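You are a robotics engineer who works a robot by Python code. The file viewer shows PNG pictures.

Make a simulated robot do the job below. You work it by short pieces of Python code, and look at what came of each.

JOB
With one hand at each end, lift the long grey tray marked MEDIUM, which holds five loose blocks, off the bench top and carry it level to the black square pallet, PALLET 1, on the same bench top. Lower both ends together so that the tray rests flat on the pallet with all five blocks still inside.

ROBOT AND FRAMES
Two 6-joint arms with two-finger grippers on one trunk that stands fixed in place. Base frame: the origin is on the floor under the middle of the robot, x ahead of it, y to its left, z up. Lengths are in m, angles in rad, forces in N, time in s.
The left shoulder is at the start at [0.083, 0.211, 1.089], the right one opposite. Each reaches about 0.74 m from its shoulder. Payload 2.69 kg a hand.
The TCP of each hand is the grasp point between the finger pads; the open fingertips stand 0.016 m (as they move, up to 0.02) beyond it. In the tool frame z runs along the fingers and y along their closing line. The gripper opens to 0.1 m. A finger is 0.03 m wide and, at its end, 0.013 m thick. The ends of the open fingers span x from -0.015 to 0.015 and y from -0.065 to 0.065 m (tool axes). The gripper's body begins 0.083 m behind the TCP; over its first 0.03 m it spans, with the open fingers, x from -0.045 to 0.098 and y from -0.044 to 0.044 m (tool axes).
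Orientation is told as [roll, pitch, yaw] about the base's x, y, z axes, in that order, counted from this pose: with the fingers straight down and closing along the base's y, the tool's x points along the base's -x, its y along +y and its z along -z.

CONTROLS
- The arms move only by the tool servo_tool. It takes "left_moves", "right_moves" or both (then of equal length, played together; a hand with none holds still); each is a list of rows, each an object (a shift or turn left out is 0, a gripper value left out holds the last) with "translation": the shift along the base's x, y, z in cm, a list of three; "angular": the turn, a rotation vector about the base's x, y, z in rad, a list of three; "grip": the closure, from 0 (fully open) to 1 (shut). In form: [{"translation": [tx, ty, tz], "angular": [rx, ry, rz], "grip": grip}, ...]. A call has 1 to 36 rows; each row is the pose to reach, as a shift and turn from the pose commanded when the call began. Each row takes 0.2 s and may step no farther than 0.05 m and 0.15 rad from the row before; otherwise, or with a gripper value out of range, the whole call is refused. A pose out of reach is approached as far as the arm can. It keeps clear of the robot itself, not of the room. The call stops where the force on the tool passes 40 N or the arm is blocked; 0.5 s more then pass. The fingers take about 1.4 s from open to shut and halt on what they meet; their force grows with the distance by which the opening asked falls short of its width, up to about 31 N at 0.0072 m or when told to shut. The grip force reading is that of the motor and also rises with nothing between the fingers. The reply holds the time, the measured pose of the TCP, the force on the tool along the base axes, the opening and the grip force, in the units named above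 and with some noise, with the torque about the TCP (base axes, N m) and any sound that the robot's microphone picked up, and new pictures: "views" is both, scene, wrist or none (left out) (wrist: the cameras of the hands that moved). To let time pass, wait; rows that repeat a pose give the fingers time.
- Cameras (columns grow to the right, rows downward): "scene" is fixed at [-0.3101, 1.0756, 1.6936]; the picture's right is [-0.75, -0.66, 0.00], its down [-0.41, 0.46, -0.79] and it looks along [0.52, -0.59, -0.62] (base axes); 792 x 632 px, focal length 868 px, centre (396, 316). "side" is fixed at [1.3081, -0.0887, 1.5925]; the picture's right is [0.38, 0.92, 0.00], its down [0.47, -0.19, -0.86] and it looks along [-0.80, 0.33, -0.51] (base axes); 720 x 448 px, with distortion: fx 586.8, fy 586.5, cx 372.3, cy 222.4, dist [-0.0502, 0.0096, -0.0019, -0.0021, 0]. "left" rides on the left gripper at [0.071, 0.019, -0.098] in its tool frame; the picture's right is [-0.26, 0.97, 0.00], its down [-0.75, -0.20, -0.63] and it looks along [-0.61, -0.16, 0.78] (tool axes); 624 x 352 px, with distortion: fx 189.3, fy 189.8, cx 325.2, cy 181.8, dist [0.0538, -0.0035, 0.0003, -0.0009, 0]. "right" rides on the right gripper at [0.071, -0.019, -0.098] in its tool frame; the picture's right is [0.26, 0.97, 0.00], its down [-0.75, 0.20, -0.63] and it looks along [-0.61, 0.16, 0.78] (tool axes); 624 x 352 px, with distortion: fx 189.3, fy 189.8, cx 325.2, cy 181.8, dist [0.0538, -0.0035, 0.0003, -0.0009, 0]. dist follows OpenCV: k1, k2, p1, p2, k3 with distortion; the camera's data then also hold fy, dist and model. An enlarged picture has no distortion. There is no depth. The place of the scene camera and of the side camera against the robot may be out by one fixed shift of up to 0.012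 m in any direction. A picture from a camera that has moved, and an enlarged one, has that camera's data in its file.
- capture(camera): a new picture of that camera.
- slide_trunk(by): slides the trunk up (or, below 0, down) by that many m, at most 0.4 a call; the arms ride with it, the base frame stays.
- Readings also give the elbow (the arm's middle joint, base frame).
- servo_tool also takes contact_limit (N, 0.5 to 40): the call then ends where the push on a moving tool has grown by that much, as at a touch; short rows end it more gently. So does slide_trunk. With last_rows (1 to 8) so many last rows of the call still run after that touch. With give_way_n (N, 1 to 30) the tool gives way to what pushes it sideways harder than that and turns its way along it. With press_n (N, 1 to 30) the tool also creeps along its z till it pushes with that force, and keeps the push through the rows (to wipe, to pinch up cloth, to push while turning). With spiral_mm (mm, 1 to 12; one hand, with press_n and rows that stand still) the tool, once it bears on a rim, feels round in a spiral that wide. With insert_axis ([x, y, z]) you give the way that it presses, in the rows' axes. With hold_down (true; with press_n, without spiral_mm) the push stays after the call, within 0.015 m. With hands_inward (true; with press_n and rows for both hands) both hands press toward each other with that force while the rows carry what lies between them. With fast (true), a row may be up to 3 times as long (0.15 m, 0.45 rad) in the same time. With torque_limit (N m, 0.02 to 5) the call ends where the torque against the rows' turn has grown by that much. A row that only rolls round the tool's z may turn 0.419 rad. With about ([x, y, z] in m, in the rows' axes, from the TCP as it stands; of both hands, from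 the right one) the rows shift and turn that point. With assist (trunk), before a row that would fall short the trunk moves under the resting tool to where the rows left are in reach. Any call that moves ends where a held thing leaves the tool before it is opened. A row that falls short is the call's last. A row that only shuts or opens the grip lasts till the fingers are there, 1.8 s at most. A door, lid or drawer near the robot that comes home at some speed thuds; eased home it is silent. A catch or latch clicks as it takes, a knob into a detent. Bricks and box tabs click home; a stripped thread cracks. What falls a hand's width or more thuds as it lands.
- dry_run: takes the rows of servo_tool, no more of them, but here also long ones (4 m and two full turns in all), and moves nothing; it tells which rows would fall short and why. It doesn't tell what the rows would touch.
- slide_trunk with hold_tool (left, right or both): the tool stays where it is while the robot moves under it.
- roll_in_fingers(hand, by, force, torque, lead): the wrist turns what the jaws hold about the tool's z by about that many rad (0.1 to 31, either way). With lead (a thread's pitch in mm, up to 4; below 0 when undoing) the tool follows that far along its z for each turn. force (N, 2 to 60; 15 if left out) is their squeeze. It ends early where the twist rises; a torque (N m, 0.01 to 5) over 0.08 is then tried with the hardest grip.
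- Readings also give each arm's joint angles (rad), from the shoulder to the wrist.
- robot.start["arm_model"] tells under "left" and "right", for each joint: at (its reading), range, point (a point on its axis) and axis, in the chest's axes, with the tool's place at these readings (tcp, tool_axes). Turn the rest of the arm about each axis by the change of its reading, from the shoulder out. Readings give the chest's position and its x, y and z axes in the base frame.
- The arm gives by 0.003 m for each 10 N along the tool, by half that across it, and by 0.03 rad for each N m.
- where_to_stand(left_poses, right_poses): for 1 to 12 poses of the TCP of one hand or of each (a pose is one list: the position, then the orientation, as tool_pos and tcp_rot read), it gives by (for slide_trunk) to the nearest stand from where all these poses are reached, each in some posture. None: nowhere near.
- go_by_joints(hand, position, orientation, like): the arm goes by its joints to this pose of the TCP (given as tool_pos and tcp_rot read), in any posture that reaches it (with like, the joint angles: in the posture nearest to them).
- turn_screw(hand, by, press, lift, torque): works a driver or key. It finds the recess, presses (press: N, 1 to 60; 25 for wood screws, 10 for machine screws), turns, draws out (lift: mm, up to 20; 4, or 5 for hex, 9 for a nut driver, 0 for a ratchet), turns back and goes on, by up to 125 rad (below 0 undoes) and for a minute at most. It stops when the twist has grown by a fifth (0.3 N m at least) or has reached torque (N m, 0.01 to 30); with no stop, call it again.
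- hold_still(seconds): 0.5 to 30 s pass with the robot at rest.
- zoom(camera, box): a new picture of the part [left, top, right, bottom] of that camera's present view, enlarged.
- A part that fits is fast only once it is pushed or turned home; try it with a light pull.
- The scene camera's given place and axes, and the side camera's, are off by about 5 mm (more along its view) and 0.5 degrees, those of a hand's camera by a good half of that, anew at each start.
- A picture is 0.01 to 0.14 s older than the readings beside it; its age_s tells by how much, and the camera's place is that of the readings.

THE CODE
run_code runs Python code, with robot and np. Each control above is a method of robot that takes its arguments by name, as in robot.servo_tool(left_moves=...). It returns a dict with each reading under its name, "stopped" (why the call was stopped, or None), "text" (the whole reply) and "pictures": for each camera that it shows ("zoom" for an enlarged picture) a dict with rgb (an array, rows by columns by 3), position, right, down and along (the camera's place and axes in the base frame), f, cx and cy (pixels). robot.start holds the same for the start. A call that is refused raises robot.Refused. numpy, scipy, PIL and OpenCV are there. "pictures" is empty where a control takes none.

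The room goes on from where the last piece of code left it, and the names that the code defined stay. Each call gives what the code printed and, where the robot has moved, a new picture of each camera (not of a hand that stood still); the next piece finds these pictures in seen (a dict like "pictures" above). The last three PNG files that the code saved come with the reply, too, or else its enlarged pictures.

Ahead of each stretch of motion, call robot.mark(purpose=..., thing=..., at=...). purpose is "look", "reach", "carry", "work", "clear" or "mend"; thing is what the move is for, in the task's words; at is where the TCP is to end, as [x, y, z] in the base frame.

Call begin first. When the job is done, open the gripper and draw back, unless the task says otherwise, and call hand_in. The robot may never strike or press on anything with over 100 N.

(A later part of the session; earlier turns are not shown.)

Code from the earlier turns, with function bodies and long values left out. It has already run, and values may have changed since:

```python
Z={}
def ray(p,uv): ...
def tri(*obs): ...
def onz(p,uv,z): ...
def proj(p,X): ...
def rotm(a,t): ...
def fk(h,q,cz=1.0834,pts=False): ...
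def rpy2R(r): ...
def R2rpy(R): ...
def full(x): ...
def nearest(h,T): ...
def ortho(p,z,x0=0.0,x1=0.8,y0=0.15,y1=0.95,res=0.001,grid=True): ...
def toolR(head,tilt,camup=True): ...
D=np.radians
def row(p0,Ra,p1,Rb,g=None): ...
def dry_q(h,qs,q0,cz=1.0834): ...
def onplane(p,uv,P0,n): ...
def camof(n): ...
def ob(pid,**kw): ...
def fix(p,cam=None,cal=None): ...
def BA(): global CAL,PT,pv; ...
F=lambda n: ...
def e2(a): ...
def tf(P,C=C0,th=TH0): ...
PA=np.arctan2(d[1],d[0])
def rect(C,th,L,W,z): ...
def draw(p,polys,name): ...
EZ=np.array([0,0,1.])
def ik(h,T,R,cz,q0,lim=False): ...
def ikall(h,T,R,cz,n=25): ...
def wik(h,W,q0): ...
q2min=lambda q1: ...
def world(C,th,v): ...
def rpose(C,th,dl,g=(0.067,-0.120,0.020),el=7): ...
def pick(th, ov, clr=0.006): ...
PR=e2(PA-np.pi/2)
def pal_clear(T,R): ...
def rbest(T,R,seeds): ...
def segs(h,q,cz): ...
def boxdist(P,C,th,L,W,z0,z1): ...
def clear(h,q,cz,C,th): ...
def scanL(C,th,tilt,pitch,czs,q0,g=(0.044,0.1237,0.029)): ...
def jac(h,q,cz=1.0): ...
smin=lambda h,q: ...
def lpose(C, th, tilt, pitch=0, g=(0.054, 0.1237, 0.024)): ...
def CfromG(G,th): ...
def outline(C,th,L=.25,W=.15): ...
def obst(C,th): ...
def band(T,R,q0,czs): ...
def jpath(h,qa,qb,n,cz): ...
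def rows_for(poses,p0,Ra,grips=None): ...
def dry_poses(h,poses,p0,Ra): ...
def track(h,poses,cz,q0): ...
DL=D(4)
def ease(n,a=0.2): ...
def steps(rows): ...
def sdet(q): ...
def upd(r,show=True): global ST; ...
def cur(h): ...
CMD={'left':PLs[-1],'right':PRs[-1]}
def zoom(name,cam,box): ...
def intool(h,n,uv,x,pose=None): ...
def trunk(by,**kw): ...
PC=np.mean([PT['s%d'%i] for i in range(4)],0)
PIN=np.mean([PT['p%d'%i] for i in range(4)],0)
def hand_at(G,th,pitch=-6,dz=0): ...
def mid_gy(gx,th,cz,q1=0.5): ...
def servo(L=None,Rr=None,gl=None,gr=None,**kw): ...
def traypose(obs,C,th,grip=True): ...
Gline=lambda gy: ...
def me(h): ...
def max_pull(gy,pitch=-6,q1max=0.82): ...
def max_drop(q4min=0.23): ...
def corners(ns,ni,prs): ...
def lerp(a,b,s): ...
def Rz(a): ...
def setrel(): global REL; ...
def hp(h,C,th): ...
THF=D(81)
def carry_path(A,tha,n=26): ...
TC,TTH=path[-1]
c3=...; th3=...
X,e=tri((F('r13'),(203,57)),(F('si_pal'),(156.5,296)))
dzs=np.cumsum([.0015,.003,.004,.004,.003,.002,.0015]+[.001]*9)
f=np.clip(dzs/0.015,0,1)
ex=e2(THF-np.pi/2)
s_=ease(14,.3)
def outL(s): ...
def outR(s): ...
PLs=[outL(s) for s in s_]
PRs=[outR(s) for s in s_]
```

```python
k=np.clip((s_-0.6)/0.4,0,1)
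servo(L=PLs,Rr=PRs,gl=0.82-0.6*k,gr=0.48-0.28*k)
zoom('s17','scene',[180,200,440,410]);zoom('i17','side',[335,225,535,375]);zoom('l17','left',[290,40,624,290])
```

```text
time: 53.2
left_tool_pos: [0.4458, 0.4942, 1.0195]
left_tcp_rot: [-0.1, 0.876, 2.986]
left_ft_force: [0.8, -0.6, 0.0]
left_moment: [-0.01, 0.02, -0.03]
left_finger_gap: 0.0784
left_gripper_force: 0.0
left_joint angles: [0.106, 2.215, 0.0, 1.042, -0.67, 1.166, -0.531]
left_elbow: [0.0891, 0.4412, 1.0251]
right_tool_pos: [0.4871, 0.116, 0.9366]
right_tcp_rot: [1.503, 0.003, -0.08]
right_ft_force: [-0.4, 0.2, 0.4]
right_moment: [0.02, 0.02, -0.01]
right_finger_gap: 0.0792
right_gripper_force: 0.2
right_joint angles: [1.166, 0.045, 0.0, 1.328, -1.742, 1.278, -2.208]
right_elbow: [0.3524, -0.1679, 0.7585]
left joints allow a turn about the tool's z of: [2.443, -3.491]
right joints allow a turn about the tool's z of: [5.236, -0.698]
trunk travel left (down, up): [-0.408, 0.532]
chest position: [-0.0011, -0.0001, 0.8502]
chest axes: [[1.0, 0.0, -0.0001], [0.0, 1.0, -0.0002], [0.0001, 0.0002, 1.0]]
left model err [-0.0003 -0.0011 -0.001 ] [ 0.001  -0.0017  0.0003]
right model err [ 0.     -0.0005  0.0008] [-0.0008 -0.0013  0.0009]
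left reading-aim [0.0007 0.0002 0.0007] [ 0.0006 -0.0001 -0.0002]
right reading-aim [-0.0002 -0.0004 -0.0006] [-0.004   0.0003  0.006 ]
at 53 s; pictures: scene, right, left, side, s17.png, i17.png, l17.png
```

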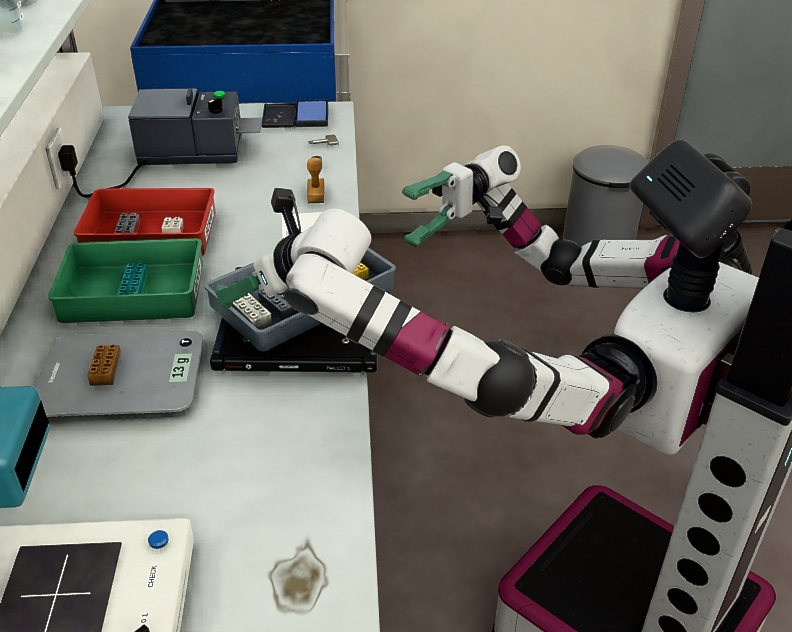

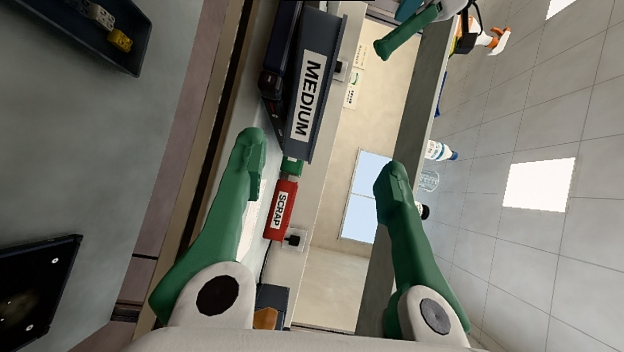

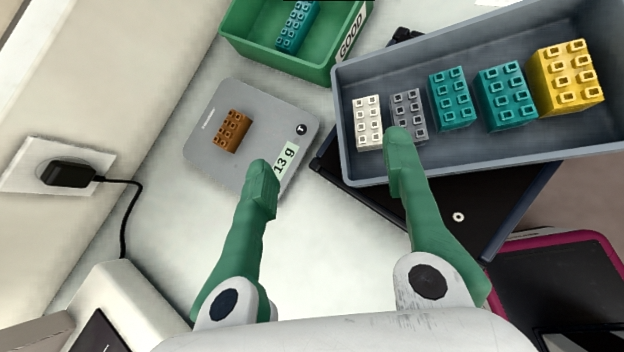

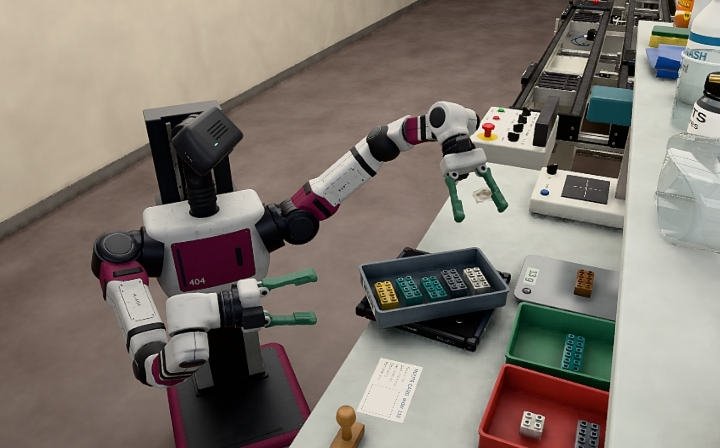

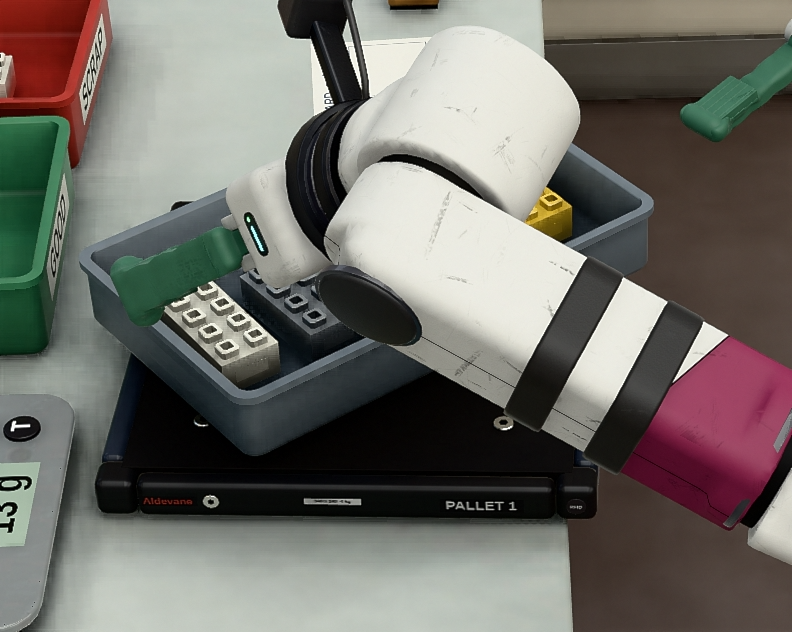

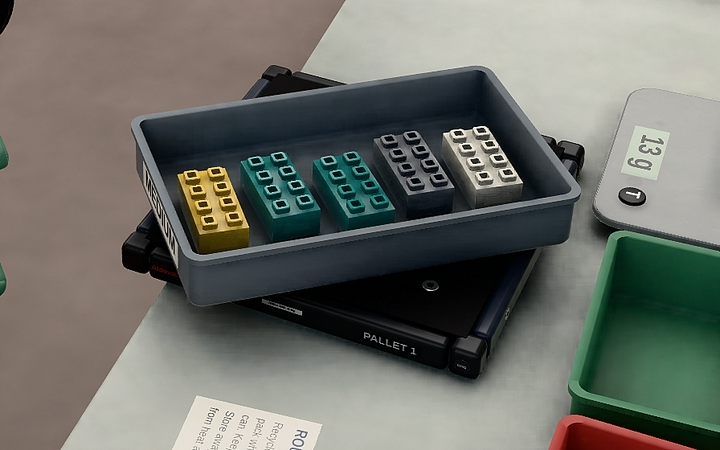

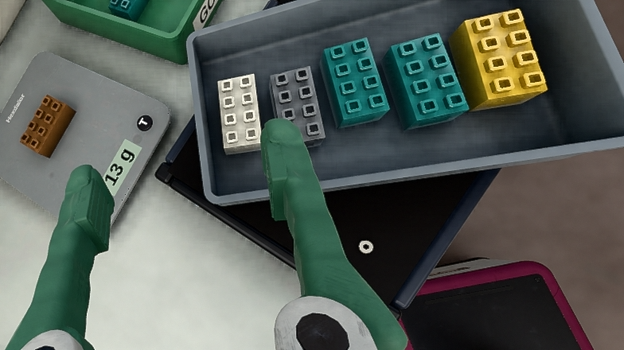

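```python
X=corners('s17','i17',[((83,257),(578,196)),((651,204),(133,119)),((243,399),(484,69))])
n=np.cross(X[0]-X[2],X[1]-X[2]);n/=np.linalg.norm(n);cc=(X[0]+X[1])/2
print('tilt deg',np.degrees(np.arccos(abs(n[2]))),'off pallet middle',np.linalg.norm((cc-PC)[:2]),'over pins',(cc-PIN)@PR,(cc-PIN)@e2(PA))
print('pallet screws moved',onz(F('s17'),(503,423),PT['s3'][2])-PT['s3'],onz(F('i17'),(430.5,285.5),PT['s0'][2])-PT['s0'])
```

```text
[[0.6006 0.4713 0.9258]
 [0.4181 0.2469 0.9277]
 [0.4543 0.4932 0.9264]]
tilt deg 0.38552025986461647 off pallet middle 0.02659700308549173 over pins 0.015694665241550793 -0.0033784429367258255
pallet screws moved [-0.0003  0.0001 -0.    ] [0.0004 0.0001 0.    ]
at 53 s; pictures: none, as the robot has not moved
```

Request:
hand_in()

```text
Handed in.
```

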